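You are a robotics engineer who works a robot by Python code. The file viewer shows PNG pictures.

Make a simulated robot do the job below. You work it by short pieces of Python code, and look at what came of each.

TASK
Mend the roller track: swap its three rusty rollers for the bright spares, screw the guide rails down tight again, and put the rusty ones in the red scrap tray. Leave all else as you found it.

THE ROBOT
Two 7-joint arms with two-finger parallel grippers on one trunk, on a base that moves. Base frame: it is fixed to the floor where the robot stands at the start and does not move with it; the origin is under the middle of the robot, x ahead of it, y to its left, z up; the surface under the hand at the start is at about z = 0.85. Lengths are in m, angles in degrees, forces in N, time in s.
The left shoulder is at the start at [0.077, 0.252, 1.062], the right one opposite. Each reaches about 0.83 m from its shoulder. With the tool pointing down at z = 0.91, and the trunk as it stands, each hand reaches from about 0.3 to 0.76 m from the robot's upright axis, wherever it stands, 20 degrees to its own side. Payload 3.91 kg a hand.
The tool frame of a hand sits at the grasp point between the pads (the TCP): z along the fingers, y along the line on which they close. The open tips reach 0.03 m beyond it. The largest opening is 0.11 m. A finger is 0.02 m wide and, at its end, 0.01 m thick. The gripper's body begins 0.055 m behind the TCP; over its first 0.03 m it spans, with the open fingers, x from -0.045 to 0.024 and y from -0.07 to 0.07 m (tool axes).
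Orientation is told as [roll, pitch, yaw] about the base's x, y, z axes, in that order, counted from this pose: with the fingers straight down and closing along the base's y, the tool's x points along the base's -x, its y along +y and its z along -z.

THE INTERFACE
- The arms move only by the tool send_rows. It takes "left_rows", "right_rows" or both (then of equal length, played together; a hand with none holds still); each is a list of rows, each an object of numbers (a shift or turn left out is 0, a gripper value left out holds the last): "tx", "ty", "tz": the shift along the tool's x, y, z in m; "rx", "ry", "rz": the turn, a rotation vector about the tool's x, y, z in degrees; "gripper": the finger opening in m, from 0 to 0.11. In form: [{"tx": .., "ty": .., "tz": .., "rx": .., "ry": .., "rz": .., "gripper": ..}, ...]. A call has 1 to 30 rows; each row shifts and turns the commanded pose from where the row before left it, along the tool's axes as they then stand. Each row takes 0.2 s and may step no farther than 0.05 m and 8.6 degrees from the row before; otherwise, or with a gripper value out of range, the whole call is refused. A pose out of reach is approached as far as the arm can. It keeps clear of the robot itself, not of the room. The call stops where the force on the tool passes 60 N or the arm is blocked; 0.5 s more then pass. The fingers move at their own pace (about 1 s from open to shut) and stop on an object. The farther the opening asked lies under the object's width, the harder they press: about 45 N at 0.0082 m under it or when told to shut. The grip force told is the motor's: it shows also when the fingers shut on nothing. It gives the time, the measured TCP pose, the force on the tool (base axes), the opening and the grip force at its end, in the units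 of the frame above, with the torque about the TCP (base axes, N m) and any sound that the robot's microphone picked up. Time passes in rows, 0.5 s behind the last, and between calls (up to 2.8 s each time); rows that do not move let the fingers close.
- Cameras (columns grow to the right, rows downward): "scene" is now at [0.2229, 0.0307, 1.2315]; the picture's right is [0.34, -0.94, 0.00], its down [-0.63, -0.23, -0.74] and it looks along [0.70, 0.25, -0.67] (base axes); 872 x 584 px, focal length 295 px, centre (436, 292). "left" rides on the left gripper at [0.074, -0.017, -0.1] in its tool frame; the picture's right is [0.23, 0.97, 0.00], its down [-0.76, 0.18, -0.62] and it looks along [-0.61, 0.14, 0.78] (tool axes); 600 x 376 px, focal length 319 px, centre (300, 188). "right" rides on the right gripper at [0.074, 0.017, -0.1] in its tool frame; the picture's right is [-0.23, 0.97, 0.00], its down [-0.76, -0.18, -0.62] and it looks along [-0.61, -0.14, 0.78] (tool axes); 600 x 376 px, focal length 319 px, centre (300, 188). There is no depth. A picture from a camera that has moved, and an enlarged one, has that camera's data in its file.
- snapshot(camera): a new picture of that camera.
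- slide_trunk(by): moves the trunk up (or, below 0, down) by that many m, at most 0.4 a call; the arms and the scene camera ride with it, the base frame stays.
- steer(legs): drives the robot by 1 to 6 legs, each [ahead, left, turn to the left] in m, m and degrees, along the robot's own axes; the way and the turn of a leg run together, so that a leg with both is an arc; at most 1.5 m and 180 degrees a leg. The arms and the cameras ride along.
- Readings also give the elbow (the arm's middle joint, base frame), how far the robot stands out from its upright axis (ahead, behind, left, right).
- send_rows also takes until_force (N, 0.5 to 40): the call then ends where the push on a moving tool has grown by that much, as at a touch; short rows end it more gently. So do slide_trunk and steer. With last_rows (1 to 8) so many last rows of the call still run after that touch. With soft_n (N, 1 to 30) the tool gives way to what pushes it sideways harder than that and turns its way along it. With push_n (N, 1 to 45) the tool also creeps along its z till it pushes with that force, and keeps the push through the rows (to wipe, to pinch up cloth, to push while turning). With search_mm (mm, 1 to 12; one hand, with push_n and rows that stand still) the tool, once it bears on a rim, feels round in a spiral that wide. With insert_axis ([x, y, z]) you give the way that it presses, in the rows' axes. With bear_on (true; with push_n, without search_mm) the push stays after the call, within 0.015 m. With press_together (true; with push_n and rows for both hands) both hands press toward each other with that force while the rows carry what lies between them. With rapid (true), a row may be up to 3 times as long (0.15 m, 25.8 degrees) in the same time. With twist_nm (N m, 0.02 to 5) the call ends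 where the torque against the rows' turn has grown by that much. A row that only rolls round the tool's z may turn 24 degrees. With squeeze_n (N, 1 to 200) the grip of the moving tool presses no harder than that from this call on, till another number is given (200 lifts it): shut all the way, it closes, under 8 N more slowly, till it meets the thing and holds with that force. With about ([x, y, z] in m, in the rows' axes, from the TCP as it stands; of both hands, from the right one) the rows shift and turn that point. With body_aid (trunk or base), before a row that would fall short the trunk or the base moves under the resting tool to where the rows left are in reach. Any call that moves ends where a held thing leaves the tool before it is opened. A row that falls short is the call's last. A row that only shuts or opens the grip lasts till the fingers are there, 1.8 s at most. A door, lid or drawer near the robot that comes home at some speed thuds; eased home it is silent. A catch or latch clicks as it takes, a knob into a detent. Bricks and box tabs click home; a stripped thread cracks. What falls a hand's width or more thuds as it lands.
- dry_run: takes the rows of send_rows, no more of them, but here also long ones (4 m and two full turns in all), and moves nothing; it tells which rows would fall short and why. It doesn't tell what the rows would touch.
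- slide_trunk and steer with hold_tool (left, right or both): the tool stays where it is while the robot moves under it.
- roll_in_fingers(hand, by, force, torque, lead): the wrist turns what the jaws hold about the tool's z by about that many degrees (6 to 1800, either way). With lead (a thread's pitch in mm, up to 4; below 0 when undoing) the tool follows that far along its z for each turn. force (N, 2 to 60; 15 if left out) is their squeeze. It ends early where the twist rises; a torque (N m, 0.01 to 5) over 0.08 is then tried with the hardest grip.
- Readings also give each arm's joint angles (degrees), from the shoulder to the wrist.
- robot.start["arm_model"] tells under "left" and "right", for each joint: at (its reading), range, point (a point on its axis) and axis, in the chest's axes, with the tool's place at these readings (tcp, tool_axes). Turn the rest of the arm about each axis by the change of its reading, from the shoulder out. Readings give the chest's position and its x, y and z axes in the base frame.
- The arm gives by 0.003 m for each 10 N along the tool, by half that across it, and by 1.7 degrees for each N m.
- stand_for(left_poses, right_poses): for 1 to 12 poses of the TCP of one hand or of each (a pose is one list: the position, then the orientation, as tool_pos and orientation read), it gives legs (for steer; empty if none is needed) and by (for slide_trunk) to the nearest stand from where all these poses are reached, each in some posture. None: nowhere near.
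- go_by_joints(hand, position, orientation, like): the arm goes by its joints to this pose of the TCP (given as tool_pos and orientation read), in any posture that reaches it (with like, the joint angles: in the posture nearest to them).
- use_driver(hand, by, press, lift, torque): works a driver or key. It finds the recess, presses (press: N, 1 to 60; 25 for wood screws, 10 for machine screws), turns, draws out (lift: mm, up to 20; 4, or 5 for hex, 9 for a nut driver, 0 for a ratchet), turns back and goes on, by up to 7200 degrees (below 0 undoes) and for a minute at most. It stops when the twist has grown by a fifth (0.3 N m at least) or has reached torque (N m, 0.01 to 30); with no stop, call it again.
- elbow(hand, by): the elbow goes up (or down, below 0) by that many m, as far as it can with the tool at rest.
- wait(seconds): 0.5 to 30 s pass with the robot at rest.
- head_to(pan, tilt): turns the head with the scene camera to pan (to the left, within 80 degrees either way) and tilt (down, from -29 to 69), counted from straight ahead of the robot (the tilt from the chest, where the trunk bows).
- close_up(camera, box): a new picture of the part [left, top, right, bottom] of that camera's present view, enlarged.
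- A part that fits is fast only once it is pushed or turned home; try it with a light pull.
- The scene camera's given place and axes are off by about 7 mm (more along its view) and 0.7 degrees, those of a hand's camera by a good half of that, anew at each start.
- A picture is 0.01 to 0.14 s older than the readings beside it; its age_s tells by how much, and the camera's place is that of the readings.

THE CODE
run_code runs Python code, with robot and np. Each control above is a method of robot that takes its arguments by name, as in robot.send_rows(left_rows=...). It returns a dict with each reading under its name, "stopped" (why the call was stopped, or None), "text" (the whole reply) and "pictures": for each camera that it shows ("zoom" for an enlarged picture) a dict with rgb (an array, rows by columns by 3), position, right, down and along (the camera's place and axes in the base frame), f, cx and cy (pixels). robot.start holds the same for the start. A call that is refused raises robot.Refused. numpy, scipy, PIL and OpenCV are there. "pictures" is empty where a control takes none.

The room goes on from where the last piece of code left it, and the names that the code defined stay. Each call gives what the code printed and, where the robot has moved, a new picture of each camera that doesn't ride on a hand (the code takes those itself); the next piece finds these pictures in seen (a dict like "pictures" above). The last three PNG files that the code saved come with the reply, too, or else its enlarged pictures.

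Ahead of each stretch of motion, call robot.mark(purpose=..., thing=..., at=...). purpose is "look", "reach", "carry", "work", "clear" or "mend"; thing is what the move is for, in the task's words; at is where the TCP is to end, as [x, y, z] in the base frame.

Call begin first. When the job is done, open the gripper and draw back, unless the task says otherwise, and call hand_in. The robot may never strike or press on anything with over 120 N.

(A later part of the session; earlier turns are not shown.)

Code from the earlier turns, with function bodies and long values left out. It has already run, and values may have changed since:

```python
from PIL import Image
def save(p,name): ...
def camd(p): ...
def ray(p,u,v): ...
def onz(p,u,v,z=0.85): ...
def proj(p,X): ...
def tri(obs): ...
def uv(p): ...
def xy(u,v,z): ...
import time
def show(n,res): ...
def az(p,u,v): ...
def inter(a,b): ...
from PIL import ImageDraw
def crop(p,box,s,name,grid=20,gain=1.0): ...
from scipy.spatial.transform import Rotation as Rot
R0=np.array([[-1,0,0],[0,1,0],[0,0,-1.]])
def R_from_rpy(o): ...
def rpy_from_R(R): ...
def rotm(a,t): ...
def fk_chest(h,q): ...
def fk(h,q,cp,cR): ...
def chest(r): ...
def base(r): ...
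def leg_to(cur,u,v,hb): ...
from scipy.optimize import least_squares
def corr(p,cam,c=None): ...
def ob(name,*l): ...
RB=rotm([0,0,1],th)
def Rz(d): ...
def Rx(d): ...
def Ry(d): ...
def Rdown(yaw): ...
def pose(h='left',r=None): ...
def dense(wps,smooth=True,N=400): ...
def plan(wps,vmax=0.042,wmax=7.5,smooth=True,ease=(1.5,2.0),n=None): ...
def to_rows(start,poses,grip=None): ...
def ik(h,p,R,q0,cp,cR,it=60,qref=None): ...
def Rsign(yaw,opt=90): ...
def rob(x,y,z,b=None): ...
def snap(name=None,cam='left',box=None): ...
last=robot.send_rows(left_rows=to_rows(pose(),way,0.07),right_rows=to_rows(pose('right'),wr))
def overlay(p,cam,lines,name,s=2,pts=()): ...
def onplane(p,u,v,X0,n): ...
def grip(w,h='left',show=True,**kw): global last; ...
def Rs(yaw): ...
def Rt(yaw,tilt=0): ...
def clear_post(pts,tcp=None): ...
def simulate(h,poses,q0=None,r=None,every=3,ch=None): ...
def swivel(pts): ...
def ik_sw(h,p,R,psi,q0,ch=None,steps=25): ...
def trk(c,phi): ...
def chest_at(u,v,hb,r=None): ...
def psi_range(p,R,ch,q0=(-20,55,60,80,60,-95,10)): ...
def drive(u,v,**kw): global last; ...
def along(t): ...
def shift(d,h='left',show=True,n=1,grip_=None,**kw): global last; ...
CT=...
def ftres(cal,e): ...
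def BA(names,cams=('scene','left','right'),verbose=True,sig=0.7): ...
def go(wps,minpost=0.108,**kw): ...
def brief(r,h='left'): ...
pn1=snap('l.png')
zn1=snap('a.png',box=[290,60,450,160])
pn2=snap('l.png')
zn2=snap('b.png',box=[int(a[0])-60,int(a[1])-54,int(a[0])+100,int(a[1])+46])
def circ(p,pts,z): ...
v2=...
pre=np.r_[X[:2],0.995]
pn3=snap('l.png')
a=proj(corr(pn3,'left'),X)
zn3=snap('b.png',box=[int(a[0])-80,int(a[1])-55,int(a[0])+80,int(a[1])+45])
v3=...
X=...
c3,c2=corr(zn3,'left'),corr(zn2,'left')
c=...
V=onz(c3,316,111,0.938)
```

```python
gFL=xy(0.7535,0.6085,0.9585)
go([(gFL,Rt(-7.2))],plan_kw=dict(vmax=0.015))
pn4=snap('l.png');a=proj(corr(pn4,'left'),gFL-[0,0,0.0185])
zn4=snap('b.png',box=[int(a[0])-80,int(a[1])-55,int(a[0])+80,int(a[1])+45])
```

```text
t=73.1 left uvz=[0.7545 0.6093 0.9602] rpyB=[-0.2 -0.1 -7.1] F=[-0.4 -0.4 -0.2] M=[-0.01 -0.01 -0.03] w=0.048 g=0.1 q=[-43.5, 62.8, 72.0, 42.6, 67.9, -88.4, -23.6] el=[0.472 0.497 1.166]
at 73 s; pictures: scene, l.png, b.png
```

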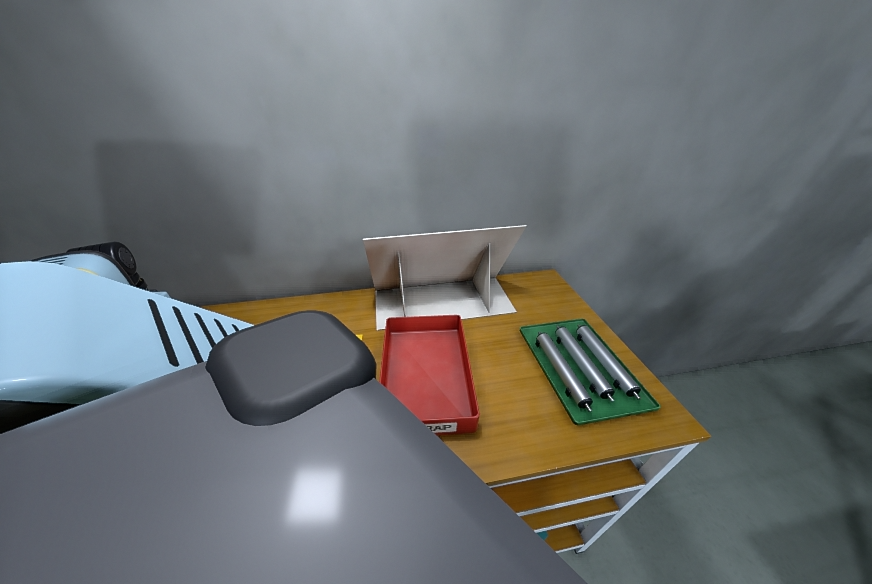

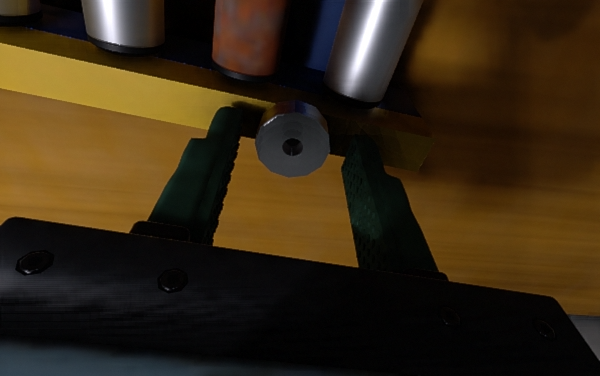

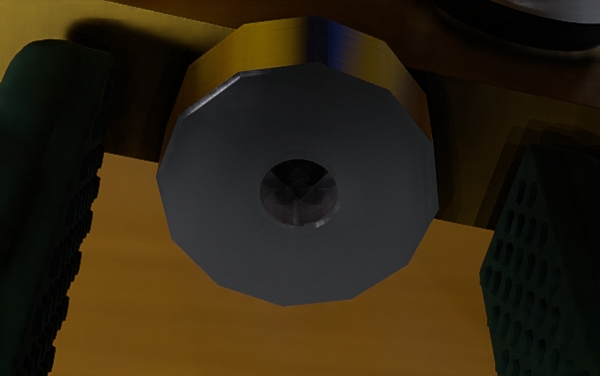

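```python
def toolcam(p):
    "camera of picture p in the tool frame, free of pose-reading noise"
    q=dict(CT);q.update(f=p['f'],cx=p['cx'],cy=p['cy']);return corr(q,'left')
def fit12(p,pts,r=0.016):
    c=toolcam(p)
    def res(x):
        out=[]
        for u,v in pts:
            X=onplane(c,u,v,np.array([0,0,x[2]]),np.array([0,0,1.]));out.append(np.hypot(*(X[:2]-x[:2]))-r)
        return np.array(out)*1000
    s=least_squares(res,[0,0,0.02],x_scale=.001);return s.x,np.std(s.fun)
v4=[(319,62),(240,73),(178,119),(156,177),(171,238),(219,285),(284,306),(353,299),(409,264),(438,209),(433,143),(388,91)]
print(fit12(zn4,v4),fit12(zn3,v3),fit12(zn2,v2))
p,R=pose();x,_=fit12(zn4,v4);print(uv(p+R@x))
```

```text
(array([ 0.0024, -0.0015,  0.0201]), np.float64(0.07732965459627619)) (array([ 0.0564, -0.012 , -0.0959]), np.float64(1.635512977795599e-15)) (array([ 0.0561, -0.0146, -0.0959]), np.float64(0.0))
[0.7519 0.608  0.9401]
at 73 s; pictures: none, as the robot has not moved
```

```python
def fit12(p,pts,r=0.016):
    c=toolcam(p)
    def f(z):
        X=np.array([onplane(c,u,v,np.array([0,0,z]),np.array([0,0,1.]))[:2] for u,v in pts])
        s=np.linalg.lstsq(np.c_[2*X,np.ones(len(X))],(X**2).sum(1),rcond=None)[0]
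        return s[:2],np.sqrt(s[2]+s[:2]@s[:2])
    r0,r1=f(0.0)[1],f(0.1)[1];z=0.1*(r-r0)/(r1-r0)
    return np.r_[f(z)[0],z]
print(fit12(zn4,v4),fit12(zn3,v3),fit12(zn2,v2))
def rows(rs,h='left',show=True,**kw):
    global last
    last=robot.send_rows(**{h+'_rows':rs},**kw)
    if show: brief(last,h)
    return last
rows([dict(tx=0.0022,ty=-0.0015,tz=0.0015,gripper=0.038)])
grip(0.0)
NUT={'FL':dict(grasp=pose())}
robot.mark(purpose="work",thing="far left thumb nut",at=pose()[0].tolist())
rows([dict(rz=-2.0),{},{}])
zn5=snap('b.png',box=[212,92,372,192])
```

```text
[ 0.0024 -0.0015  0.0201] [-0.001   0.0005  0.057 ] [-0.0168  0.0097  0.1016]
t=73.9 left uvz=[0.7519 0.608  0.9563] rpyB=[-0.2 -0.1 -7.1] F=[ 0.1 -0.7  0. ] M=[ 0.02 -0.   -0.01] w=0.0377 g=0.0 q=[-43.6, 61.9, 72.1, 44.2, 67.8, -88.5, -22.8] el=[0.461 0.494 1.164]
t=75.0 left uvz=[0.7519 0.6083 0.9563] rpyB=[-0.1 -0.1 -7.1] F=[1.  3.7 0.7] M=[ 0.03  0.01 -0.01] w=0.0307 g=45.1 q=[-43.7, 61.9, 72.1, 44.3, 67.7, -88.5, -22.8] el=[0.459 0.499 1.168]
t=75.8 left uvz=[0.7519 0.6083 0.9563] rpyB=[-0.1 -0.2 -5.5] F=[1.6 4.9 3.6] M=[-0.05  0.   -0.08] w=0.0307 g=44.5 q=[-43.6, 61.7, 72.3, 44.6, 67.5, -88.6, -21.1] el=[0.459 0.499 1.168]
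at 76 s; pictures: scene, b.png
```

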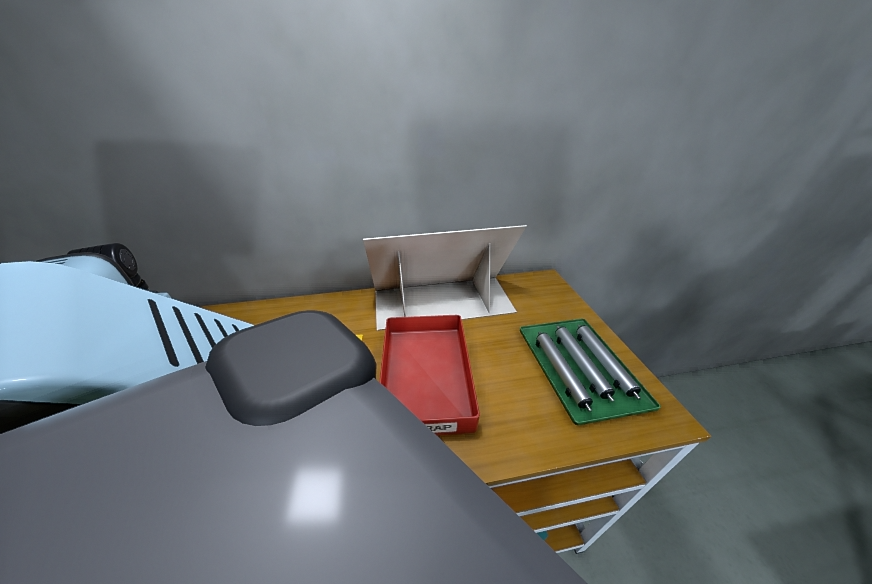

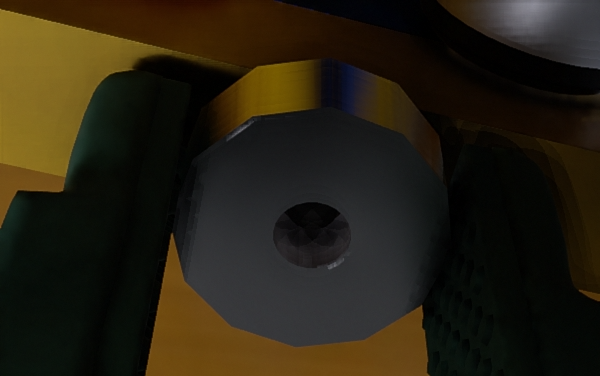

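```python
v5=[(328,107),(254,116),(194,160),(172,227),(186,279),(232,325),(299,347),(366,339),(419,305),(446,248),(441,184),(395,132)]
print('before',fit12(zn5,v5))
t0=last['clock']
last=robot.roll_in_fingers(hand='left',by=-360,force=25,torque=0.6,lead=-1.25);brief(last)
zn6=snap('b.png',box=[212,92,372,192]);pn6=snap('l.png')
```

```text
before [-0.0005  0.0001  0.0195]
t=98.2 left uvz=[0.7524 0.6083 0.9567] rpyB=[  0.2   0.  174.6] F=[ 0.4  0.1 -1. ] M=[ 0.01 -0.01 -0.02] w=0.0484 g=0.1 q=[-14.9, 59.4, 84.9, 43.4, 29.6, -100.2, 148.4] el=[0.486 0.458 1.121]
    ['fingers rolled: -360.0', 'strokes: 3']
at 98 s; pictures: scene, b.png, l.png
```

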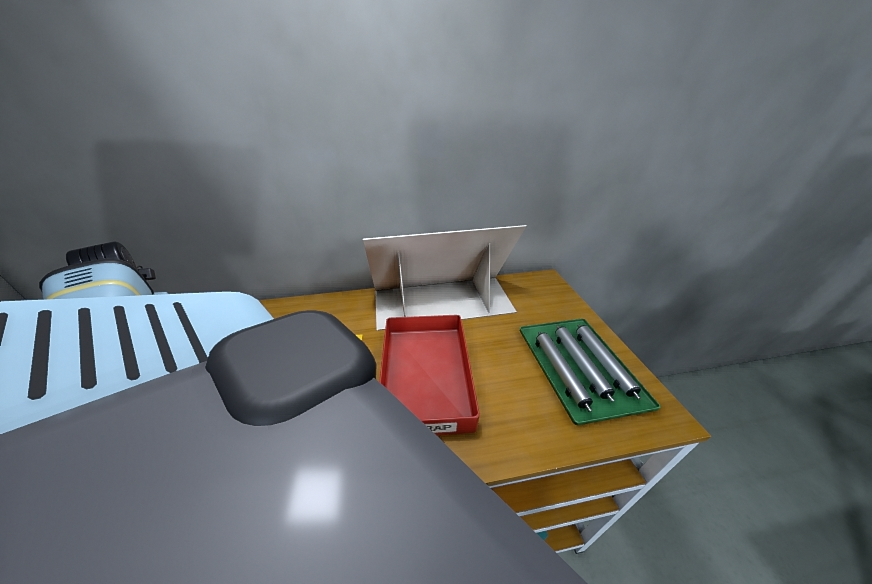

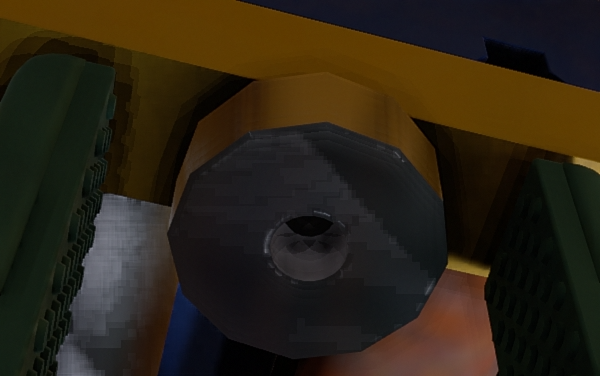

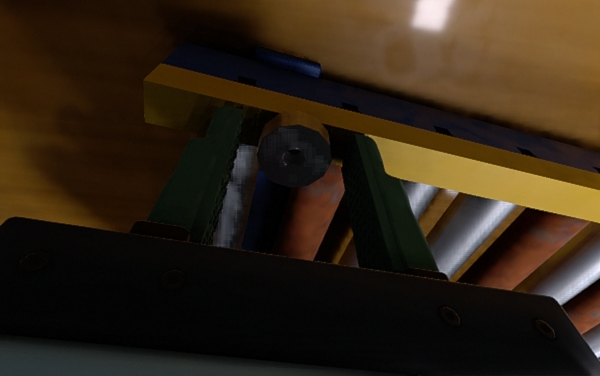

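```python
v6=[(326,121),(251,130),(191,171),(167,233),(181,292),(227,337),(293,359),(360,352),(416,318),(448,262),(443,200),(399,147)]
x6=fit12(zn6,v6);print('after',x6)
# rail top height in the tool frame, from the rail's 20 mm width and its being centred under the nut
def railz(p,e1,e2,x):
    c=toolcam(p)
    for z in (0.034,0.037,0.040):
        L_=[]
        for e in (e1,e2):
            A,B=[onplane(c,*q,np.array([0,0,z]),np.array([0,0,1.])) for q in e]
            n=np.array([-(B-A)[1],(B-A)[0]]);n/=np.linalg.norm(n);L_.append((A[:2]-x[:2])@n)
        print(z,np.round(L_,4),round(abs(L_[0]-L_[1]),4),round(np.mean(L_),4))
railz(zn6,((0,18),(600,163)),((105,193),(490,279)),x6)
railz(zn4,((100,0),(600,110)),((104,152),(494,230)),fit12(zn4,v4))
```

```text
after [-0.0009 -0.      0.0173]
0.034 [-0.0106  0.0092] 0.0197 -0.0007
0.037 [-0.0091  0.0111] 0.0202 0.001
0.04 [-0.0077  0.013 ] 0.0207 0.0026
0.034 [-0.0113  0.008 ] 0.0193 -0.0017
0.037 [-0.01    0.0098] 0.0198 -0.0001
0.04 [-0.0086  0.0116] 0.0202 0.0015
at 98 s; pictures: none, as the robot has not moved
```

```python
last=robot.roll_in_fingers(hand='left',by=-1440,force=15,lead=-1.25);brief(last)
zn7=snap('b.png',box=[212,92,372,192]);pn7=snap('l.png')
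```

```text
t=171.1 left uvz=[0.7496 0.6078 0.9596] rpyB=[  -0.1    0.5 -174.7] F=[ 0.7 -1.2 -0.5] M=[-0.01  0.    0.01] w=0.0483 g=0.0 q=[9.7, 58.7, 96.8, 45.6, -5.7, -103.7, 145.5] el=[0.511 0.413 1.105]
    ['fingers rolled: -910.0', 'strokes: 6']
at 171 s; pictures: scene, b.png, l.png
```

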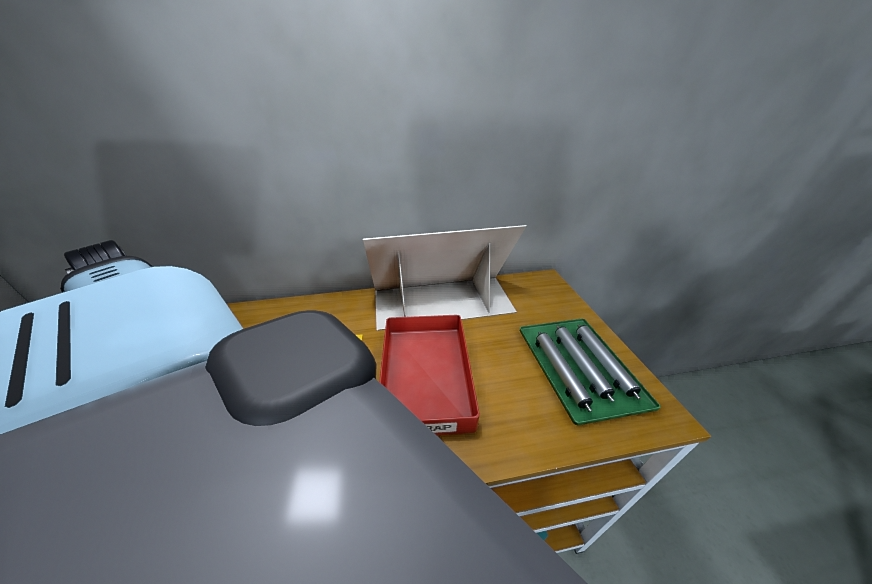

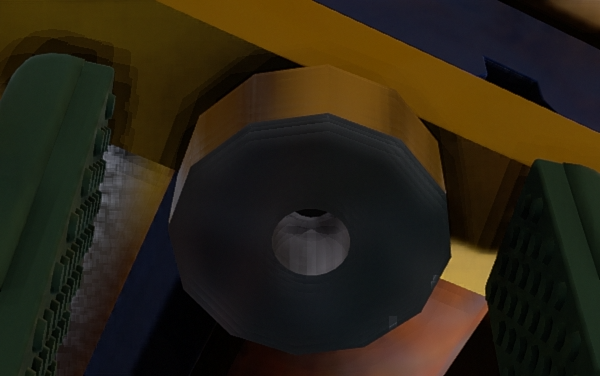

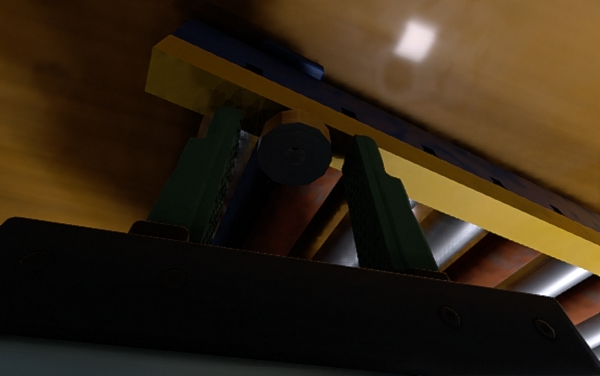

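```python
v7=[(330,113),(252,122),(192,163),(168,226),(181,288),(228,334),(295,356),(362,348),(420,314),(451,257),(447,193),(402,139)]
x7=fit12(zn7,v7);print(x7)
railz(zn7,((157,0),(600,195)),((105,146),(490,253)),x7)
print(last['text'])
```

```text
[ 0.0007 -0.0002  0.016 ]
0.034 [-0.0113  0.0055] 0.0168 -0.0029
0.037 [-0.01    0.0073] 0.0173 -0.0014
0.04 [-0.0087  0.009 ] 0.0177 0.0002
clock: 171.1
left_tool_pos: [0.599, 0.7567, 0.9596]
left_orientation: [-0.1, 0.5, -162.1]
left_ft_force: [0.9, -1.0, -0.5]
left_mean force: [0.09, 0.08, 0.01]
left_moment: [-0.01, 0.0, 0.01]
left_width: 0.0483
left_finger_force: 0.0
left_joint angles: [9.7, 58.7, 96.8, 45.6, -5.7, -103.7, 145.5]
left_elbow: [0.409, 0.5149, 1.1048]
right_tool_pos: [0.1042, -0.2955, 1.2211]
right_orientation: [0.2, 0.1, -62.4]
right_ft_force: [0.0, -0.3, -0.4]
right_mean force: [-0.11, 0.13, -0.23]
right_moment: [0.01, 0.04, 0.0]
right_width: 0.1101
right_finger_force: 0.0
right_joint angles: [119.8, 57.9, -82.7, 123.1, -67.0, 103.9, -91.3]
right_elbow: [-0.1728, -0.3986, 1.325]
trunk travel left (down, up): [-0.504, 0.01]
robot x, y, heading: [0.0284, 0.1217, -42.4]
stands out: [0.381, 0.28, 0.954, 0.585]
chest position: [0.0257, 0.1214, 1.2543]
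chest axes: [[0.7256, -0.6675, -0.1675], [0.677, 0.736, 0.0], [0.1232, -0.1134, 0.9859]]
head pan, tilt: [44.9, 36.2]
stops so far: 1, the hardest at 63 N
fingers rolled: -910.0
strokes: 6
at 171 s; pictures: none, as the robot has not moved
```

```python
last=robot.roll_in_fingers(hand='left',by=-1440,force=15,lead=-1.5);brief(last)
zn8=snap('b.png',box=[212,92,372,192]);pn8=snap('l.png')
```

```text
t=237.6 left uvz=[0.7508 0.6084 0.962 ] rpyB=[  0.5  -0.1 -69.2] F=[ 0.1  0.1 -0.6] M=[ 0.02 -0.02 -0.01] w=0.0485 g=0.0 q=[-22.8, 59.2, 82.3, 45.5, 39.7, -98.6, -91.4] el=[0.474 0.474 1.126]
    ['fingers rolled: -513.0', 'strokes: 7']
at 238 s; pictures: scene, b.png, l.png
```

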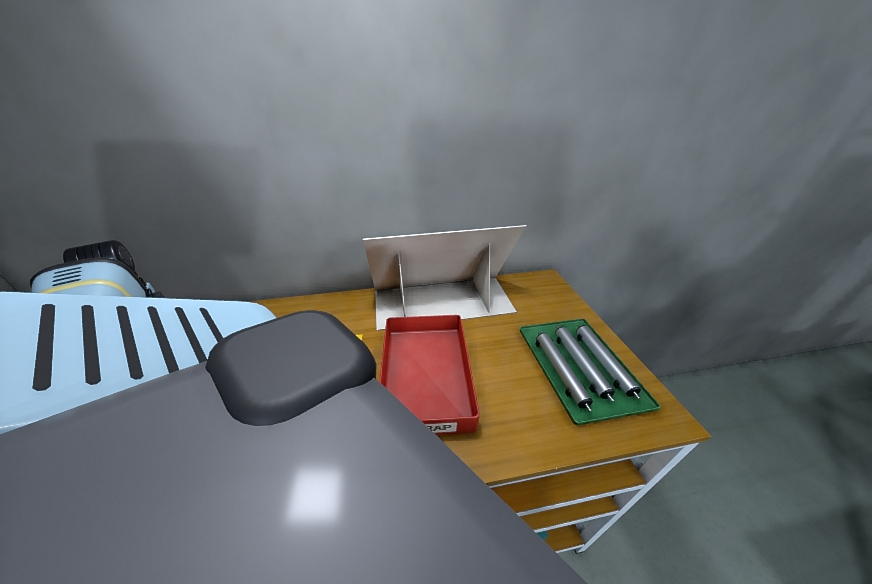

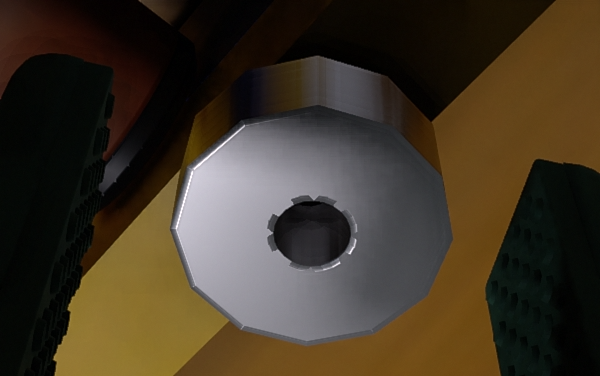

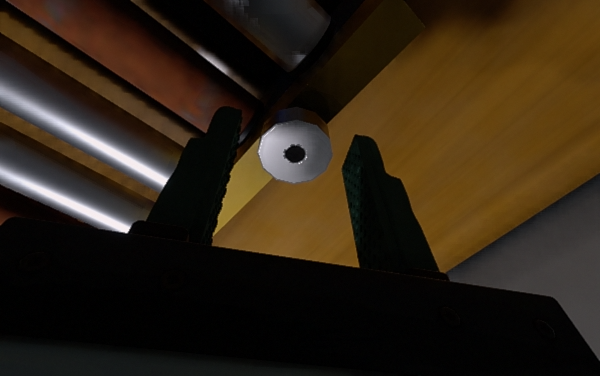

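```python
v8=[(317,105),(242,119),(187,165),(170,228),(189,287),(241,329),(308,347),(374,335),(427,297),(453,238),(442,177),(392,127)]
x8=fit12(zn8,v8);print(x8)
railz(zn8,((85,272),(330,0)),((173,376),(555,0)),x8)
t=time.time()
last=robot.roll_in_fingers(hand='left',by=-1440,force=15,lead=-1.5);brief(last);print(time.time()-t)
zn9=snap('b.png',box=[212,92,372,192]);pn9=snap('l.png')
```

```text
[ 0.0005 -0.      0.0182]
0.034 [-0.0122  0.007 ] 0.0191 -0.0026
0.037 [-0.0114  0.0082] 0.0196 -0.0016
0.04 [-0.0106  0.0094] 0.02 -0.0006
t=247.7 left uvz=[0.751  0.6077 0.9675] rpyB=[   0.2    0.6 -158.9] F=[ 0.6  0.9 -0.7] M=[ 0.02 -0.01 -0.01] w=0.0312 g=12.1 q=[20.5, 59.9, 101.2, 46.6, -20.5, -103.5, 155.2] el=[0.53  0.397 1.111]
    ['fingers rolled: -270.0', 'strokes: 2', 'stopped: it has come off its thread and is still held']
14.510805606842041
at 248 s; pictures: scene, b.png, l.png
```

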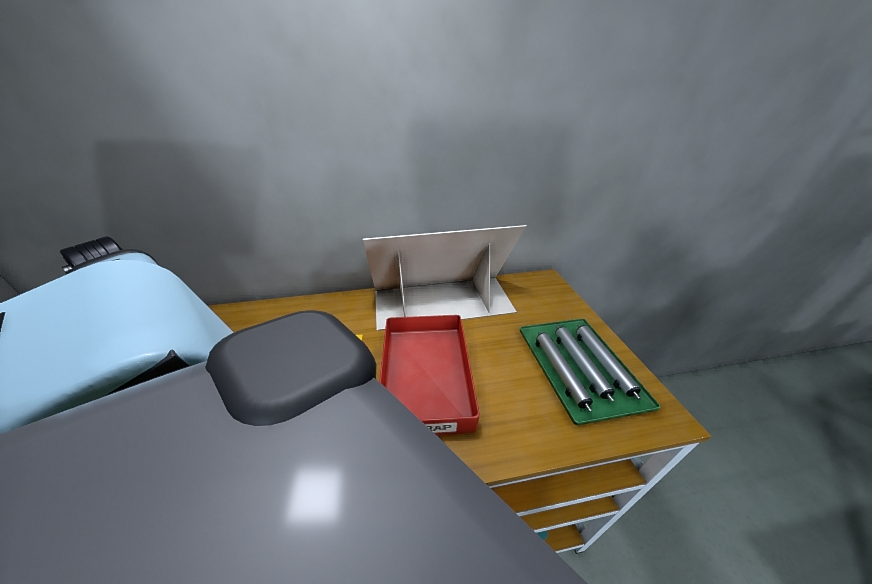

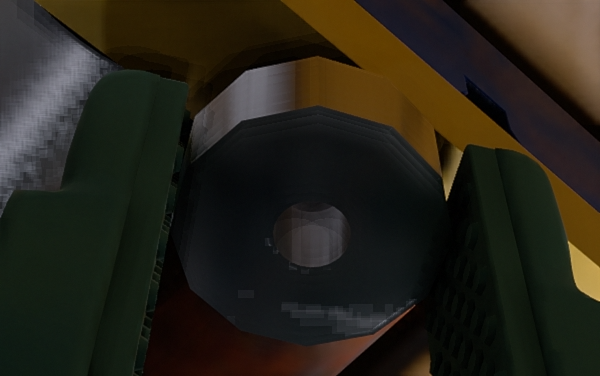

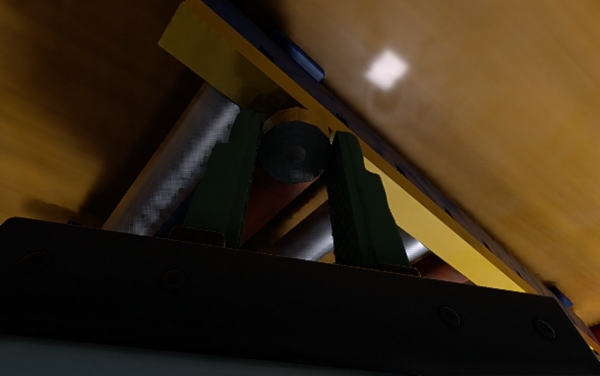

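```python
NUT['FL']['off']=pose()
p,R=pose()
PARK={'FL':xy(0.64,-0.175,0),'NL':xy(0.58,-0.17,0),'NR':xy(0.52,-0.165,0),'FR':xy(0.46,-0.16,0)}
robot.mark(purpose="carry",thing="far left thumb nut",at=(PARK['FL']+[0,0,0.888]).tolist())
wp=[(p+[0,0,0.025],R),(p+[0,0,0.05],Rt(150)),(p+[0,0,0.055],Rt(80))]
q=simulate('left',plan([pose()]+wp),every=3)
ch=chest_at(0.055,-0.025,-55)
p2=p+[0,0,0.055]+xy(0,-0.137,0)
q2=simulate('left',plan([(p2,Rt(80)),(xy(0.72,0.15,1.02),Rt(35)),(PARK['FL']+[0,0,0.97],Rt(0)),(PARK['FL']+[0,0,0.89],Rt(0))]),q,every=3,ch=ch)
```

```text
0 [0.751 0.608 0.985] [  21.   61.  100.   49.  -21. -106.  155.] err 0.000 elbow [0.53 0.4  1.11] post 0.294 0.289
3 [0.751 0.608 1.009] [  18.   62.   98.   49.  -17. -110.  136.] err 0.000 elbow [0.53 0.4  1.12] post 0.287 0.284
6 [0.751 0.608 1.016] [  14.   62.   97.   49.  -12. -111.  117.] err 0.000 elbow [0.53 0.41 1.12] post 0.279 0.277
9 [0.751 0.608 1.019] [  10.   63.   97.   49.   -7. -112.   98.] err 0.000 elbow [0.52 0.42 1.12] post 0.271 0.270
12 [0.751 0.608 1.021] [   6.   63.   96.   49.   -2. -112.   78.] err 0.000 elbow [0.52 0.43 1.12] post 0.262 0.262
15 [0.751 0.608 1.022] [   2.   62.   95.   49.    3. -112.   59.] err 0.000 elbow [0.51 0.43 1.12] post 0.253 0.253
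18 [0.751 0.608 1.022] [  -0.   62.   95.   49.    6. -112.   45.] err 0.000 elbow [0.51 0.44 1.13] post 0.247 0.247
min post elbow 0.247 link 0.247, min elbow z 1.11, max err 0.0001
0 [0.75  0.453 1.022] [   1.   60.   92.   55.    8. -115.   45.] err 0.000 elbow [0.51 0.29 1.11] post 0.373 0.366
3 [0.745 0.331 1.022] [ -22.   54.   74.   80.   50. -115.   66.] err 0.000 elbow [0.46 0.33 1.1 ] post 0.318 0.318
6 [0.731 0.209 1.021] [ -19.   55.   59.   96.   59. -115.   72.] err 0.000 elbow [0.47 0.32 1.1 ] post 0.333 0.333
9 [0.706 0.09  1.018] [  -7.   59.   39.  105.   64. -114.   79.] err 0.000 elbow [0.5  0.29 1.09] post 0.375 0.375
12 [ 0.677 -0.029  1.01 ] [  18.   59.    8.  107.   64. -113.   86.] err 0.000 elbow [0.54 0.22 1.09] post 0.449 0.449
15 [ 0.648 -0.146  0.99 ] [  41.   49.  -17.  100.   57. -113.   84.] err 0.000 elbow [0.55 0.13 1.07] post 0.544 0.526
18 [ 0.64  -0.175  0.904] [  36.   40.  -18.   92.   45. -106.   71.] err 0.000 elbow [0.52 0.1  1.03] post 0.559 0.537
19 [ 0.64  -0.175  0.89 ] [  36.   39.  -18.   91.   44. -104.   70.] err 0.000 elbow [0.52 0.1  1.03] post 0.557 0.537
min post elbow 0.318 link 0.318, min elbow z 1.03, max err 0.0002
at 248 s; pictures: none, as the robot has not moved
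```

```python
p,R=pose()
wp=[(p+[0,0,0.022],R),(p+[0,0,0.035],Rt(160)),(p+xy(-0.01,-0.02,0.038),Rt(80))]
go(wp,plan_kw=dict(wmax=8.4))
ps1=snap('a.png')
drive(0.056,-0.025)
go([(xy(0.71,0.15,1.005),Rt(35)),(PARK['FL']+xy(0.01,0.03,0.985),Rt(3)),(PARK['FL']+[0,0,0.905],Rt(0))])
ps2=snap('l.png')
```

```text
t=251.5 left uvz=[0.7414 0.5883 1.0057] rpyB=[ 0.1  0.4 79.9] F=[ 0.7  0.4 -1.1] M=[ 0.01 -0.   -0.01] w=0.0308 g=42.4 q=[0.9, 56.9, 91.8, 57.6, 8.4, -114.7, 47.6] el=[0.495 0.429 1.095]
t=253.4 left uvz=[0.7431 0.4512 1.0062] rpyB=[-0.   0.1 79.9] F=[ 0.9  0.8 -0.3] M=[-0.01  0.02 -0.02] w=0.0308 g=42.5 q=[0.9, 56.7, 91.7, 58.1, 8.2, -114.7, 47.7] el=[0.5   0.294 1.095]
base [ 0.0555 -0.0268  0.    ] -55.1
t=257.7 left uvz=[ 0.6447 -0.1644  0.9507] rpyB=[0.4 0.3 1.2] F=[-0.3 -0.4  0.6] M=[ 0.02  0.01 -0.03] w=0.0 g=33.2 q=[46.6, 53.0, -33.2, 95.7, 61.9, -101.8, 81.1] el=[0.565 0.127 1.092]
    ['stopped in row 18 (left hand): the held thing left the tool; the commanded pose is now the measured one']
at 258 s; pictures: scene, a.png, l.png
```

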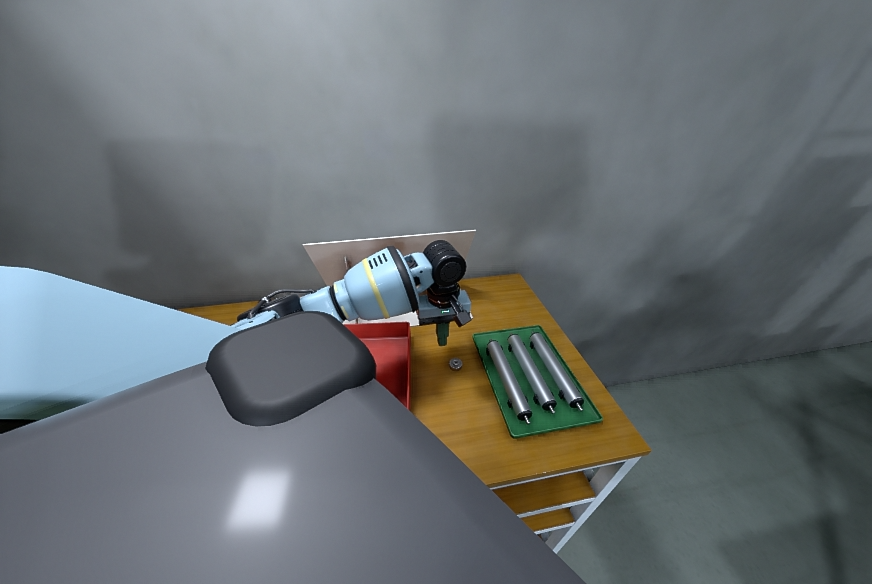

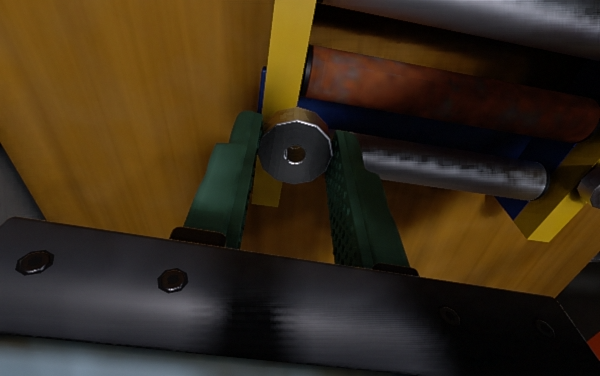

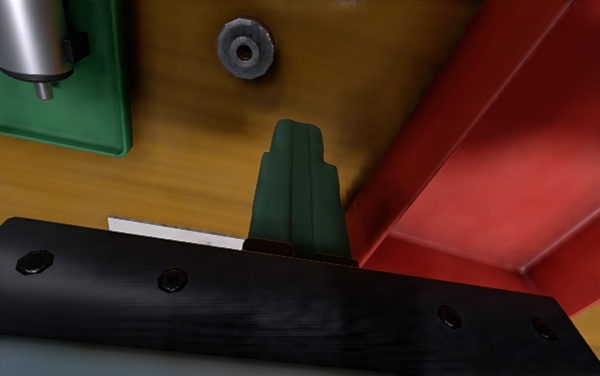

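```python
zd1=snap('a.png',box=[185,10,305,85])
zd2=snap('b.png','scene',[400,310,620,450])
print(last['text'])
```

```text
clock: 257.7
left_tool_pos: [0.665, -0.0198, 0.9507]
left_orientation: [0.4, 0.3, 13.8]
left_ft_force: [-0.2, -0.5, 0.6]
left_moment: [0.02, 0.01, -0.03]
left_width: 0.0
left_finger_force: 33.2
left_joint angles: [46.6, 53.0, -33.2, 95.7, 61.9, -101.8, 81.1]
left_elbow: [0.5237, 0.2471, 1.0917]
right_tool_pos: [0.1363, -0.4292, 1.2201]
right_orientation: [0.2, 0.1, -62.5]
right_ft_force: [0.6, 0.0, 0.2]
right_moment: [-0.02, -0.02, 0.01]
right_width: 0.1101
right_finger_force: 0.0
right_joint angles: [120.0, 57.9, -82.5, 123.1, -66.9, 104.0, -91.3]
right_elbow: [-0.1402, -0.5323, 1.3225]
left joints allow a turn about the tool's z of: [260.0, -100.0]
trunk travel left (down, up): [-0.503, 0.011]
robot x, y, heading: [0.06, -0.0142, -42.5]
stands out: [0.507, 0.28, 0.586, 0.585]
chest position: [0.0572, -0.012, 1.255]
chest axes: [[0.7252, -0.6672, -0.1704], [0.6771, 0.7359, 0.0], [0.1254, -0.1154, 0.9854]]
head pan, tilt: [44.9, 36.2]
stops so far: 1, the hardest at 63 N
stopped in row 18 (left hand): the held thing left the tool; the commanded pose is now the measured one
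at 258 s; pictures: a.png, b.png
```

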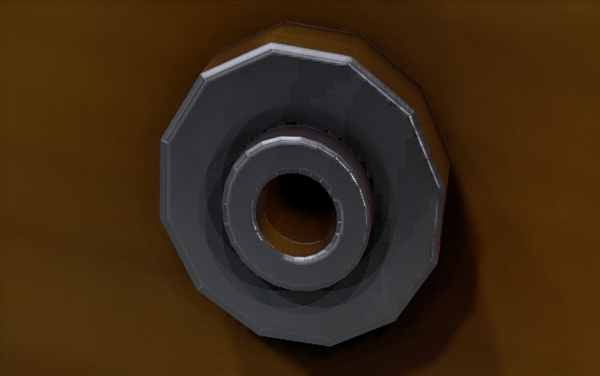

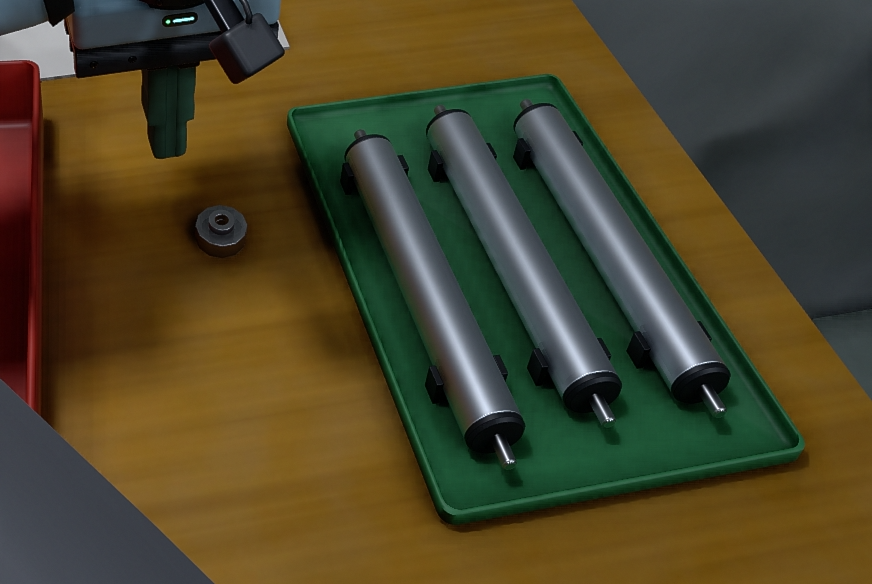

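```python
vd=[(273,42),(201,72),(161,141),(160,220),(194,288),(257,335),(331,347),(396,321),(437,263),(444,188),(415,111),(350,56)]
x=fit12(zd1,vd);p,R=pose();ND=p+R@x;print(x,uv(ND))
c=corr(zd1,'left');print([round(float(np.degrees(np.arctan2(*(uv(onz(c,*v,ND[2]))-uv(ND))[1::-1]))%30),1) for v in vd])
cs=corr(zd2,'scene');print(uv(onz(cs,221,216,0.868)))
c=corr(ps2,'left');print('green left edge',uv(onz(c,132,150,0.862)),uv(onz(c,118,0,0.862)),'red rim',uv(onz(c,385,232,0.909)),uv(onz(c,572,0,0.909)),uv(onz(c,345,212,0.851)),uv(onz(c,487,0,0.851)))
def Rtilt(tilt,yaw=0,flip=True): return RB@Rz(yaw)@Ry(-tilt)@(Rz(180) if flip else np.eye(3))@R0
def tcp_for(Xc,R,xt): return Xc-R@np.array(xt)
A=Rtilt(52);B=Rtilt(-38)
Xc=np.r_[ND[:2],ND[2]-0.006]
xt=(0.004,0,0.0255)
print(RB.T@A)
gA=tcp_for(Xc,A,xt);print(uv(gA),[ (gA+A@np.array([sx*0.01,0,0.03]))[2] for sx in (1,-1)])
```

```text
[ 0.0158 -0.0322  0.0889] [ 0.629  -0.1963  0.8617]
[21.2, 21.5, 22.1, 21.4, 19.0, 18.7, 19.2, 19.2, 19.5, 19.8, 20.7, 21.8]
[ 0.6317 -0.1985  0.868 ]
green left edge [ 0.7114 -0.2605  0.862 ] [ 0.6213 -0.2621  0.862 ] red rim [ 0.7001 -0.0928  0.909 ] [ 0.5659 -0.076   0.909 ] [ 0.7389 -0.0976  0.851 ] [ 0.5741 -0.0759  0.851 ]
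[[ 0.6157 -0.      0.788 ]
 [-0.     -1.     -0.    ]
 [ 0.788  -0.     -0.6157]]
[ 0.6065 -0.1963  0.8682] [np.float64(0.8576136180010782), np.float64(0.8418534029289437)]
at 258 s; pictures: none, as the robot has not moved
```

```python
ZB=0.850
A=Rtilt(52,2);B=Rtilt(-38,2)
xt1=(-0.0065,0,0.0268)
gA=tcp_for(np.r_[ND[:2],ZB+0.006],A,xt1)
spot=xy(0.54,-0.17,0)
gB=tcp_for(spot+[0,0,ZB+0.0155],B,xt1)
xt2=(0.0,0,0.0235)
gA2=tcp_for(spot+[0,0,ZB+0.0155],A,xt2)
spot2=xy(0.60,-0.172,0)
gB2=tcp_for(spot2+[0,0,ZB+0.012],B,xt2)
for g,R_ in((gA,A),(gB,B),(gA2,A),(gB2,B)): print(uv(g),[round((g+R_@np.array([sx*0.01,0,0.03]))[2],4) for sx in (1,-1)])
p,R=pose()
w1=[(p+[0,0,0.02],Rt(-30,3)),(xy(0.60,-0.185,0.975),RB@Ry(-15)@Rz(-120)@R0),(gA+[0,0,0.06],A)]
q=simulate('left',plan([pose()]+w1),every=4)
q=simulate('left',plan([w1[-1],(gA,A)]),q,every=4)
q=simulate('left',plan([(gA,A),(gA+[0,0,0.03],A),((gA+gB)/2+[0,0,0.05],Rtilt(7,2)),(gB+[0,0,0.02],B),(gB,B)]),q,every=4)
q=simulate('left',plan([(gB,B),((gA2+gB)/2+[0,0,0.01],Rtilt(7,2)),(gA2,A)]),q,every=4)
q=simulate('left',plan([(gA2,A),((gA2+gB2)/2+[0,0,0.04],Rtilt(7,2)),(gB2,B)]),q,every=4)
```

```text
[ 0.6119 -0.1969  0.8776] [np.float64(0.867), np.float64(0.8513)]
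[ 0.5616 -0.1692  0.8826] [np.float64(0.8528), np.float64(0.8651)]
[ 0.5215 -0.1706  0.88  ] [np.float64(0.8694), np.float64(0.8536)]
[ 0.6145 -0.1715  0.8805] [np.float64(0.8507), np.float64(0.863)]
0 [ 0.645 -0.164  0.953] [  47.   53.  -34.   96.   62. -101.   78.] err 0.000 elbow [0.57 0.13 1.1 ] post 0.547 0.526
4 [ 0.645 -0.164  0.971] [ 49.  57. -37. 100.  63. -99.  51.] err 0.000 elbow [0.57 0.14 1.11] post 0.542 0.522
8 [ 0.633 -0.169  0.973] [  53.   57.  -43.  103.   61. -101.   27.] err 0.000 elbow [0.58 0.13 1.12] post 0.551 0.526
12 [ 0.612 -0.177  0.975] [  56.   56.  -49.  107.   58. -102.    4.] err 0.000 elbow [0.58 0.12 1.13] post 0.559 0.529
16 [ 0.6   -0.185  0.975] [  59.   57.  -55.  111.   55. -100.  -21.] err 0.000 elbow [0.58 0.12 1.13] post 0.562 0.531
20 [ 0.601 -0.19   0.966] [  64.   53.  -67.  112.   40. -107.  -39.] err 0.000 elbow [0.58 0.09 1.13] post 0.591 0.537
24 [ 0.608 -0.196  0.944] [  67.   50.  -82.  112.   23. -107.  -57.] err 0.000 elbow [0.58 0.07 1.13] post 0.604 0.537
26 [ 0.612 -0.197  0.938] [  68.   50.  -86.  111.   18. -106.  -61.] err 0.000 elbow [0.58 0.07 1.13] post 0.606 0.537
min post elbow 0.542 link 0.522, min elbow z 1.10, max err 0.0002
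0 [ 0.612 -0.197  0.904] [  65.   49.  -87.  107.   16. -102.  -59.] err 0.000 elbow [0.57 0.07 1.11] post 0.607 0.537
1 [ 0.612 -0.197  0.878] [  63.   47.  -89.  104.   14. -100.  -58.] err 0.000 elbow [0.57 0.07 1.1 ] post 0.608 0.537
min post elbow 0.607 link 0.537, min elbow z 1.10, max err 0.0000
0 [ 0.612 -0.197  0.895] [  64.   48.  -88.  106.   15. -102.  -59.] err 0.000 elbow [0.57 0.07 1.11] post 0.607 0.537
4 [ 0.599 -0.19   0.927] [ 67.  56. -76. 110.  45. -93. -69.] err 0.000 elbow [0.59 0.1  1.14] post 0.579 0.536
8 [ 0.579 -0.179  0.929] [ 65.  60. -68. 102.  76. -85. -84.] err 0.000 elbow [0.59 0.13 1.15] post 0.558 0.528
12 [ 0.562 -0.17   0.909] [  60.   58.  -64.   85.  104.  -86. -103.] err 0.000 elbow [0.58 0.12 1.13] post 0.559 0.529
14 [ 0.562 -0.169  0.883] [  58.   55.  -64.   78.  106.  -86. -108.] err 0.000 elbow [0.58 0.11 1.12] post 0.567 0.533
min post elbow 0.554 link 0.526, min elbow z 1.11, max err 0.0000
0 [ 0.56  -0.169  0.884] [  58.   56.  -65.   81.  104.  -85. -106.] err 0.000 elbow [0.58 0.12 1.12] post 0.563 0.531
4 [ 0.547 -0.17   0.891] [ 61.  60. -71. 105.  75. -79. -80.] err 0.000 elbow [0.59 0.13 1.14] post 0.552 0.525
8 [ 0.535 -0.17   0.89 ] [ 63.  55. -80. 118.  42. -93. -59.] err 0.000 elbow [0.58 0.11 1.13] post 0.575 0.536
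12 [ 0.523 -0.171  0.881] [  62.   44.  -93.  117.   16. -112.  -48.] err 0.000 elbow [0.56 0.06 1.09] post 0.614 0.537
13 [ 0.521 -0.171  0.88 ] [  62.   43.  -95.  116.   14. -114.  -47.] err 0.000 elbow [0.56 0.05 1.09] post 0.619 0.537
min post elbow 0.551 link 0.525, min elbow z 1.09, max err 0.0000
0 [ 0.525 -0.171  0.885] [  62.   45.  -92.  117.   17. -112.  -49.] err 0.000 elbow [0.56 0.06 1.09] post 0.611 0.537
4 [ 0.554 -0.171  0.917] [ 63.  58. -75. 117.  48. -93. -64.] err 0.000 elbow [0.59 0.12 1.14] post 0.566 0.532
8 [ 0.584 -0.171  0.916] [ 63.  61. -67.  99.  80. -83. -88.] err 0.000 elbow [0.59 0.13 1.15] post 0.552 0.525
12 [ 0.612 -0.171  0.885] [  61.   52.  -64.   67.  104.  -91. -115.] err 0.000 elbow [0.58 0.09 1.12] post 0.586 0.537
13 [ 0.614 -0.171  0.881] [  61.   51.  -64.   63.  106.  -92. -118.] err 0.000 elbow [0.58 0.09 1.12] post 0.593 0.537
min post elbow 0.551 link 0.525, min elbow z 1.09, max err 0.0000
at 258 s; pictures: none, as the robot has not moved
```

```python
EST=[pose()]
def est(): return EST[0][0].copy(),EST[0][1].copy()
def fuse(target=None,k=0.35):
    pm,Rm=pose()
    if target is None or last['stopped']: EST[0]=(pm,Rm);return
    p,R=target
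    if np.linalg.norm(last['left_ft_force'])>5: k=0
    EST[0]=(p+k*(pm-p),Rot.from_rotvec(k*Rot.from_matrix(Rm@R.T).as_rotvec()).as_matrix()@R)
def go(wps,grip=None,minpost=0.108,minel=1.02,show=True,plan_kw=None,dry=False,tail=None,**kw):
    global last
    st=est();poses=plan([st]+list(wps),**(plan_kw or {}))
    simulate('left',poses,every=None);m=simulate.m
    assert m[0]>minpost and m[1]>minpost-0.02 and m[2]>minel and m[3]<0.002, m
    rs=to_rows(st,poses,grip)+(tail or [])
    if dry:
        d=robot.dry_run(left_rows=rs[:30])['text'];assert 'every row is in reach' in d,d
    for i in range(0,len(rs),30):
        last=robot.send_rows(left_rows=rs[i:i+30],**kw)
        if last['stopped']: break
    fuse(poses[-1])
    if show: brief(last)
    return last
def rows(rs,show=True,**kw):
    global last
    p,R=est()
    for r_ in rs:
        p=p+R@np.array([r_.get(k,0) for k in('tx','ty','tz')]);R=R@Rot.from_rotvec(np.radians([r_.get(k,0) for k in('rx','ry','rz')])).as_matrix()
    last=robot.send_rows(left_rows=rs,**kw);fuse((p,R),0.35 if any(k in r_ for r_ in rs for k in('tx','ty','tz','rx','ry','rz')) else 0)
    if show: brief(last)
    return last
def wcam(p,P_=None):
    "picture's camera in the world from the smoothed tool pose"
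    t,R=P_ or est();c=toolcam(p);q=dict(c);q['position']=t+R@c['position']
    for k in('right','down','along'): q[k]=R@c[k]
    return q
robot.mark(purpose="mend",thing="far left thumb nut, turned back over",at=gA.tolist())
p,R=est()
w1=[(p+[0,0,0.015],Rt(-30,3)),(xy(0.60,-0.185,0.965),RB@Ry(-15)@Rz(-120)@R0),(gA+[0,0,0.035]-A[:,2]*0.02,A)]
go(w1,grip=0.048,dry=True,plan_kw=dict(wmax=8.2))
pd3=snap('l.png')
```

```text
t=263.1 left uvz=[ 0.597  -0.1995  0.9256] rpyB=[   0.6   52.  -177.1] F=[-0.2  0.   0.9] M=[ 0.03 -0.01  0.  ] w=0.0484 g=0.1 q=[66.9, 48.1, -86.8, 111.0, 17.8, -107.2, -59.0] el=[0.574 0.063 1.122]
at 263 s; pictures: scene, l.png
```

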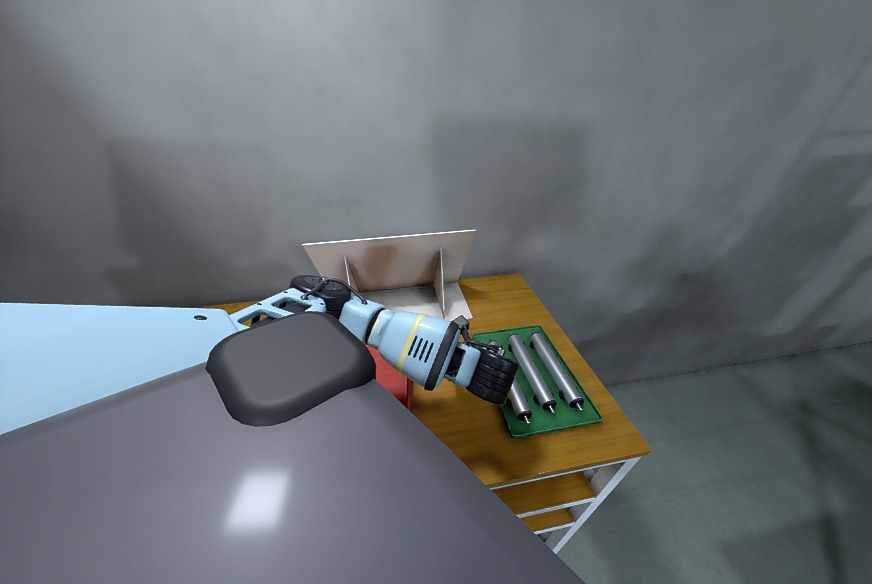

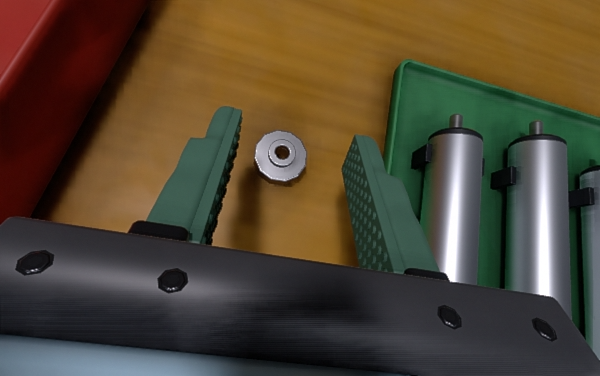

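```python
import cv2
from scipy.ndimage import map_coordinates,gaussian_filter
from scipy.optimize import minimize
def projN(c,X):
    d=np.asarray(X)-c['position'];a=d@c['along']
    return np.c_[c['cx']+c['f']*(d@c['right'])/a,c['cy']+c['f']*(d@c['down'])/a]
def zoom_at(X,half=60,name=None,cam=None):
    c=wcam(dict(f=319.1,cx=300.,cy=188.));a=proj(c,X);hh=half*376/600
    x0=int(np.clip(a[0]-half,0,600-2*half));y0=int(np.clip(a[1]-hh,0,376-2*hh))
    return snap(name,box=[x0,y0,x0+2*half,int(y0+2*hh)])
def grads(p,s):
    a=np.log(p['rgb'].astype(float)+8)
    return [np.stack([gaussian_filter(a[...,k],s,order=o) for k in range(3)],-1) for o in((0,1),(1,0))]
def edge_score(G,c,segs,n=8):
    t=(np.arange(n)+0.5)/n;A=projN(c,segs[:,0]);B=projN(c,segs[:,1])
    P_=A[:,None]+(B-A)[:,None]*t[None,:,None];nr=(B-A)[:,::-1]*[1,-1];nr/=np.linalg.norm(nr,axis=1)[:,None]+1e-9
    co=[P_[...,1].ravel()-0.5,P_[...,0].ravel()-0.5];tot=0
    for k in range(3):
        gx=map_coordinates(G[0][...,k],co,order=1).reshape(-1,n);gy=map_coordinates(G[1][...,k],co,order=1).reshape(-1,n)
        tot=tot+(gx*nr[:,:1]+gy*nr[:,1:])**2
    return np.mean(tot**0.3)
def nut_segs(x,r=0.016,axes=np.eye(3),with_bottom=None):
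    a=np.radians(x[3]+30*np.arange(13));V=x[:3]+(np.c_[np.cos(a),np.sin(a),0*a]*r)@axes.T
    return np.stack([V[:-1],V[1:]],1)
def draw(p,c,segs,name,gain=1.5):
    im=Image.fromarray(np.clip(p['rgb']*float(gain),0,255).astype(np.uint8));d=ImageDraw.Draw(im)
    for s in segs:
        a=projN(c,s);d.line([tuple(a[0]-0.5),tuple(a[1]-0.5)],fill=(255,0,255))
    im.save(name)
def fit_nut(p,X0,c=None,rng=0.005,name='fit.png',free_z=True,axes=np.eye(3)):
    c=c or wcam(p);px=c['f']/np.linalg.norm(X0-c['position'])*0.001
    G=grads(p,0.5*px);best=[]
    g=np.arange(-rng,rng+1e-9,0.001)
    for dx in g:
        for dy in g:
            for a in (0,10,20):
                x=np.r_[X0+axes@[dx,dy,0],a];best.append((edge_score(G,c,nut_segs(x,axes=axes),4),x))
    best.sort(key=lambda t:-t[0]);out=[]
    vd_=(X0-c['position']);vd_/=np.linalg.norm(vd_)
    Gs=[grads(p,s) for s in (0.25*px,1.2)]
    for sc,x in best[:4]:
        y=np.zeros(4)
        f=lambda y:np.r_[x[:3]+axes@[y[0]*1e-3,y[1]*1e-3,0]+vd_*y[2]*4e-3*free_z,x[3]+y[3]*8]
        for G_ in Gs:
            s=minimize(lambda y:-edge_score(G_,c,nut_segs(f(y),axes=axes)),y,method='Nelder-Mead',options=dict(initial_simplex=y+np.r_[np.zeros((1,4)),np.eye(4)*0.4],xatol=0.01,fatol=1e-6));y=s.x
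        out.append((s.fun,f(y)))
    x=min(out,key=lambda t:t[0])[1]
    if name: draw(p,c,nut_segs(x,axes=axes),name)
    return x[:3],(x[3]-12.6)%30
zd3=zoom_at(ND,50)
X,a=fit_nut(zd3,ND);print(uv(X),a,uv(ND))
```

```text
[ 0.6291 -0.1959  0.8578] 19.90263252084214 [ 0.629  -0.1963  0.8617]
at 263 s; pictures: fit.png
```

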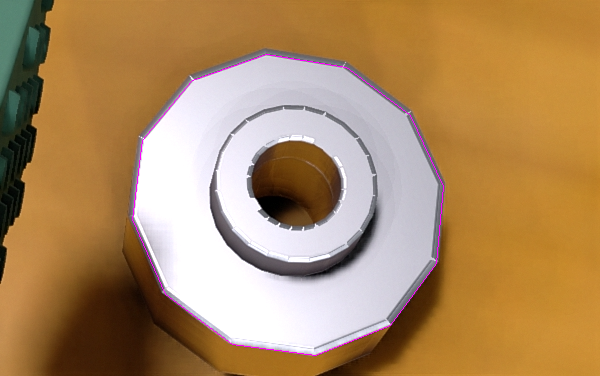

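```python
gA=tcp_for(xy(0.629,-0.196,ZB+0.006),A,xt1)
go([(gA+[0,0,0.012],A)],show=False,plan_kw=dict(vmax=0.02))
go([(gA,A)],until_force=3,plan_kw=dict(vmax=0.004,ease=(0,0)))
zd4=zoom_at(ND,80,'a.png')
```

```text
t=265.3 left uvz=[ 0.6128 -0.1988  0.8788] rpyB=[   0.2   52.  -177.7] F=[-0.5  0.2  0. ] M=[-0.02 -0.01  0.  ] w=0.0484 g=0.1 q=[63.5, 47.1, -88.5, 104.0, 14.4, -100.0, -57.8] el=[0.57  0.065 1.104]
at 265 s; pictures: scene, a.png
```

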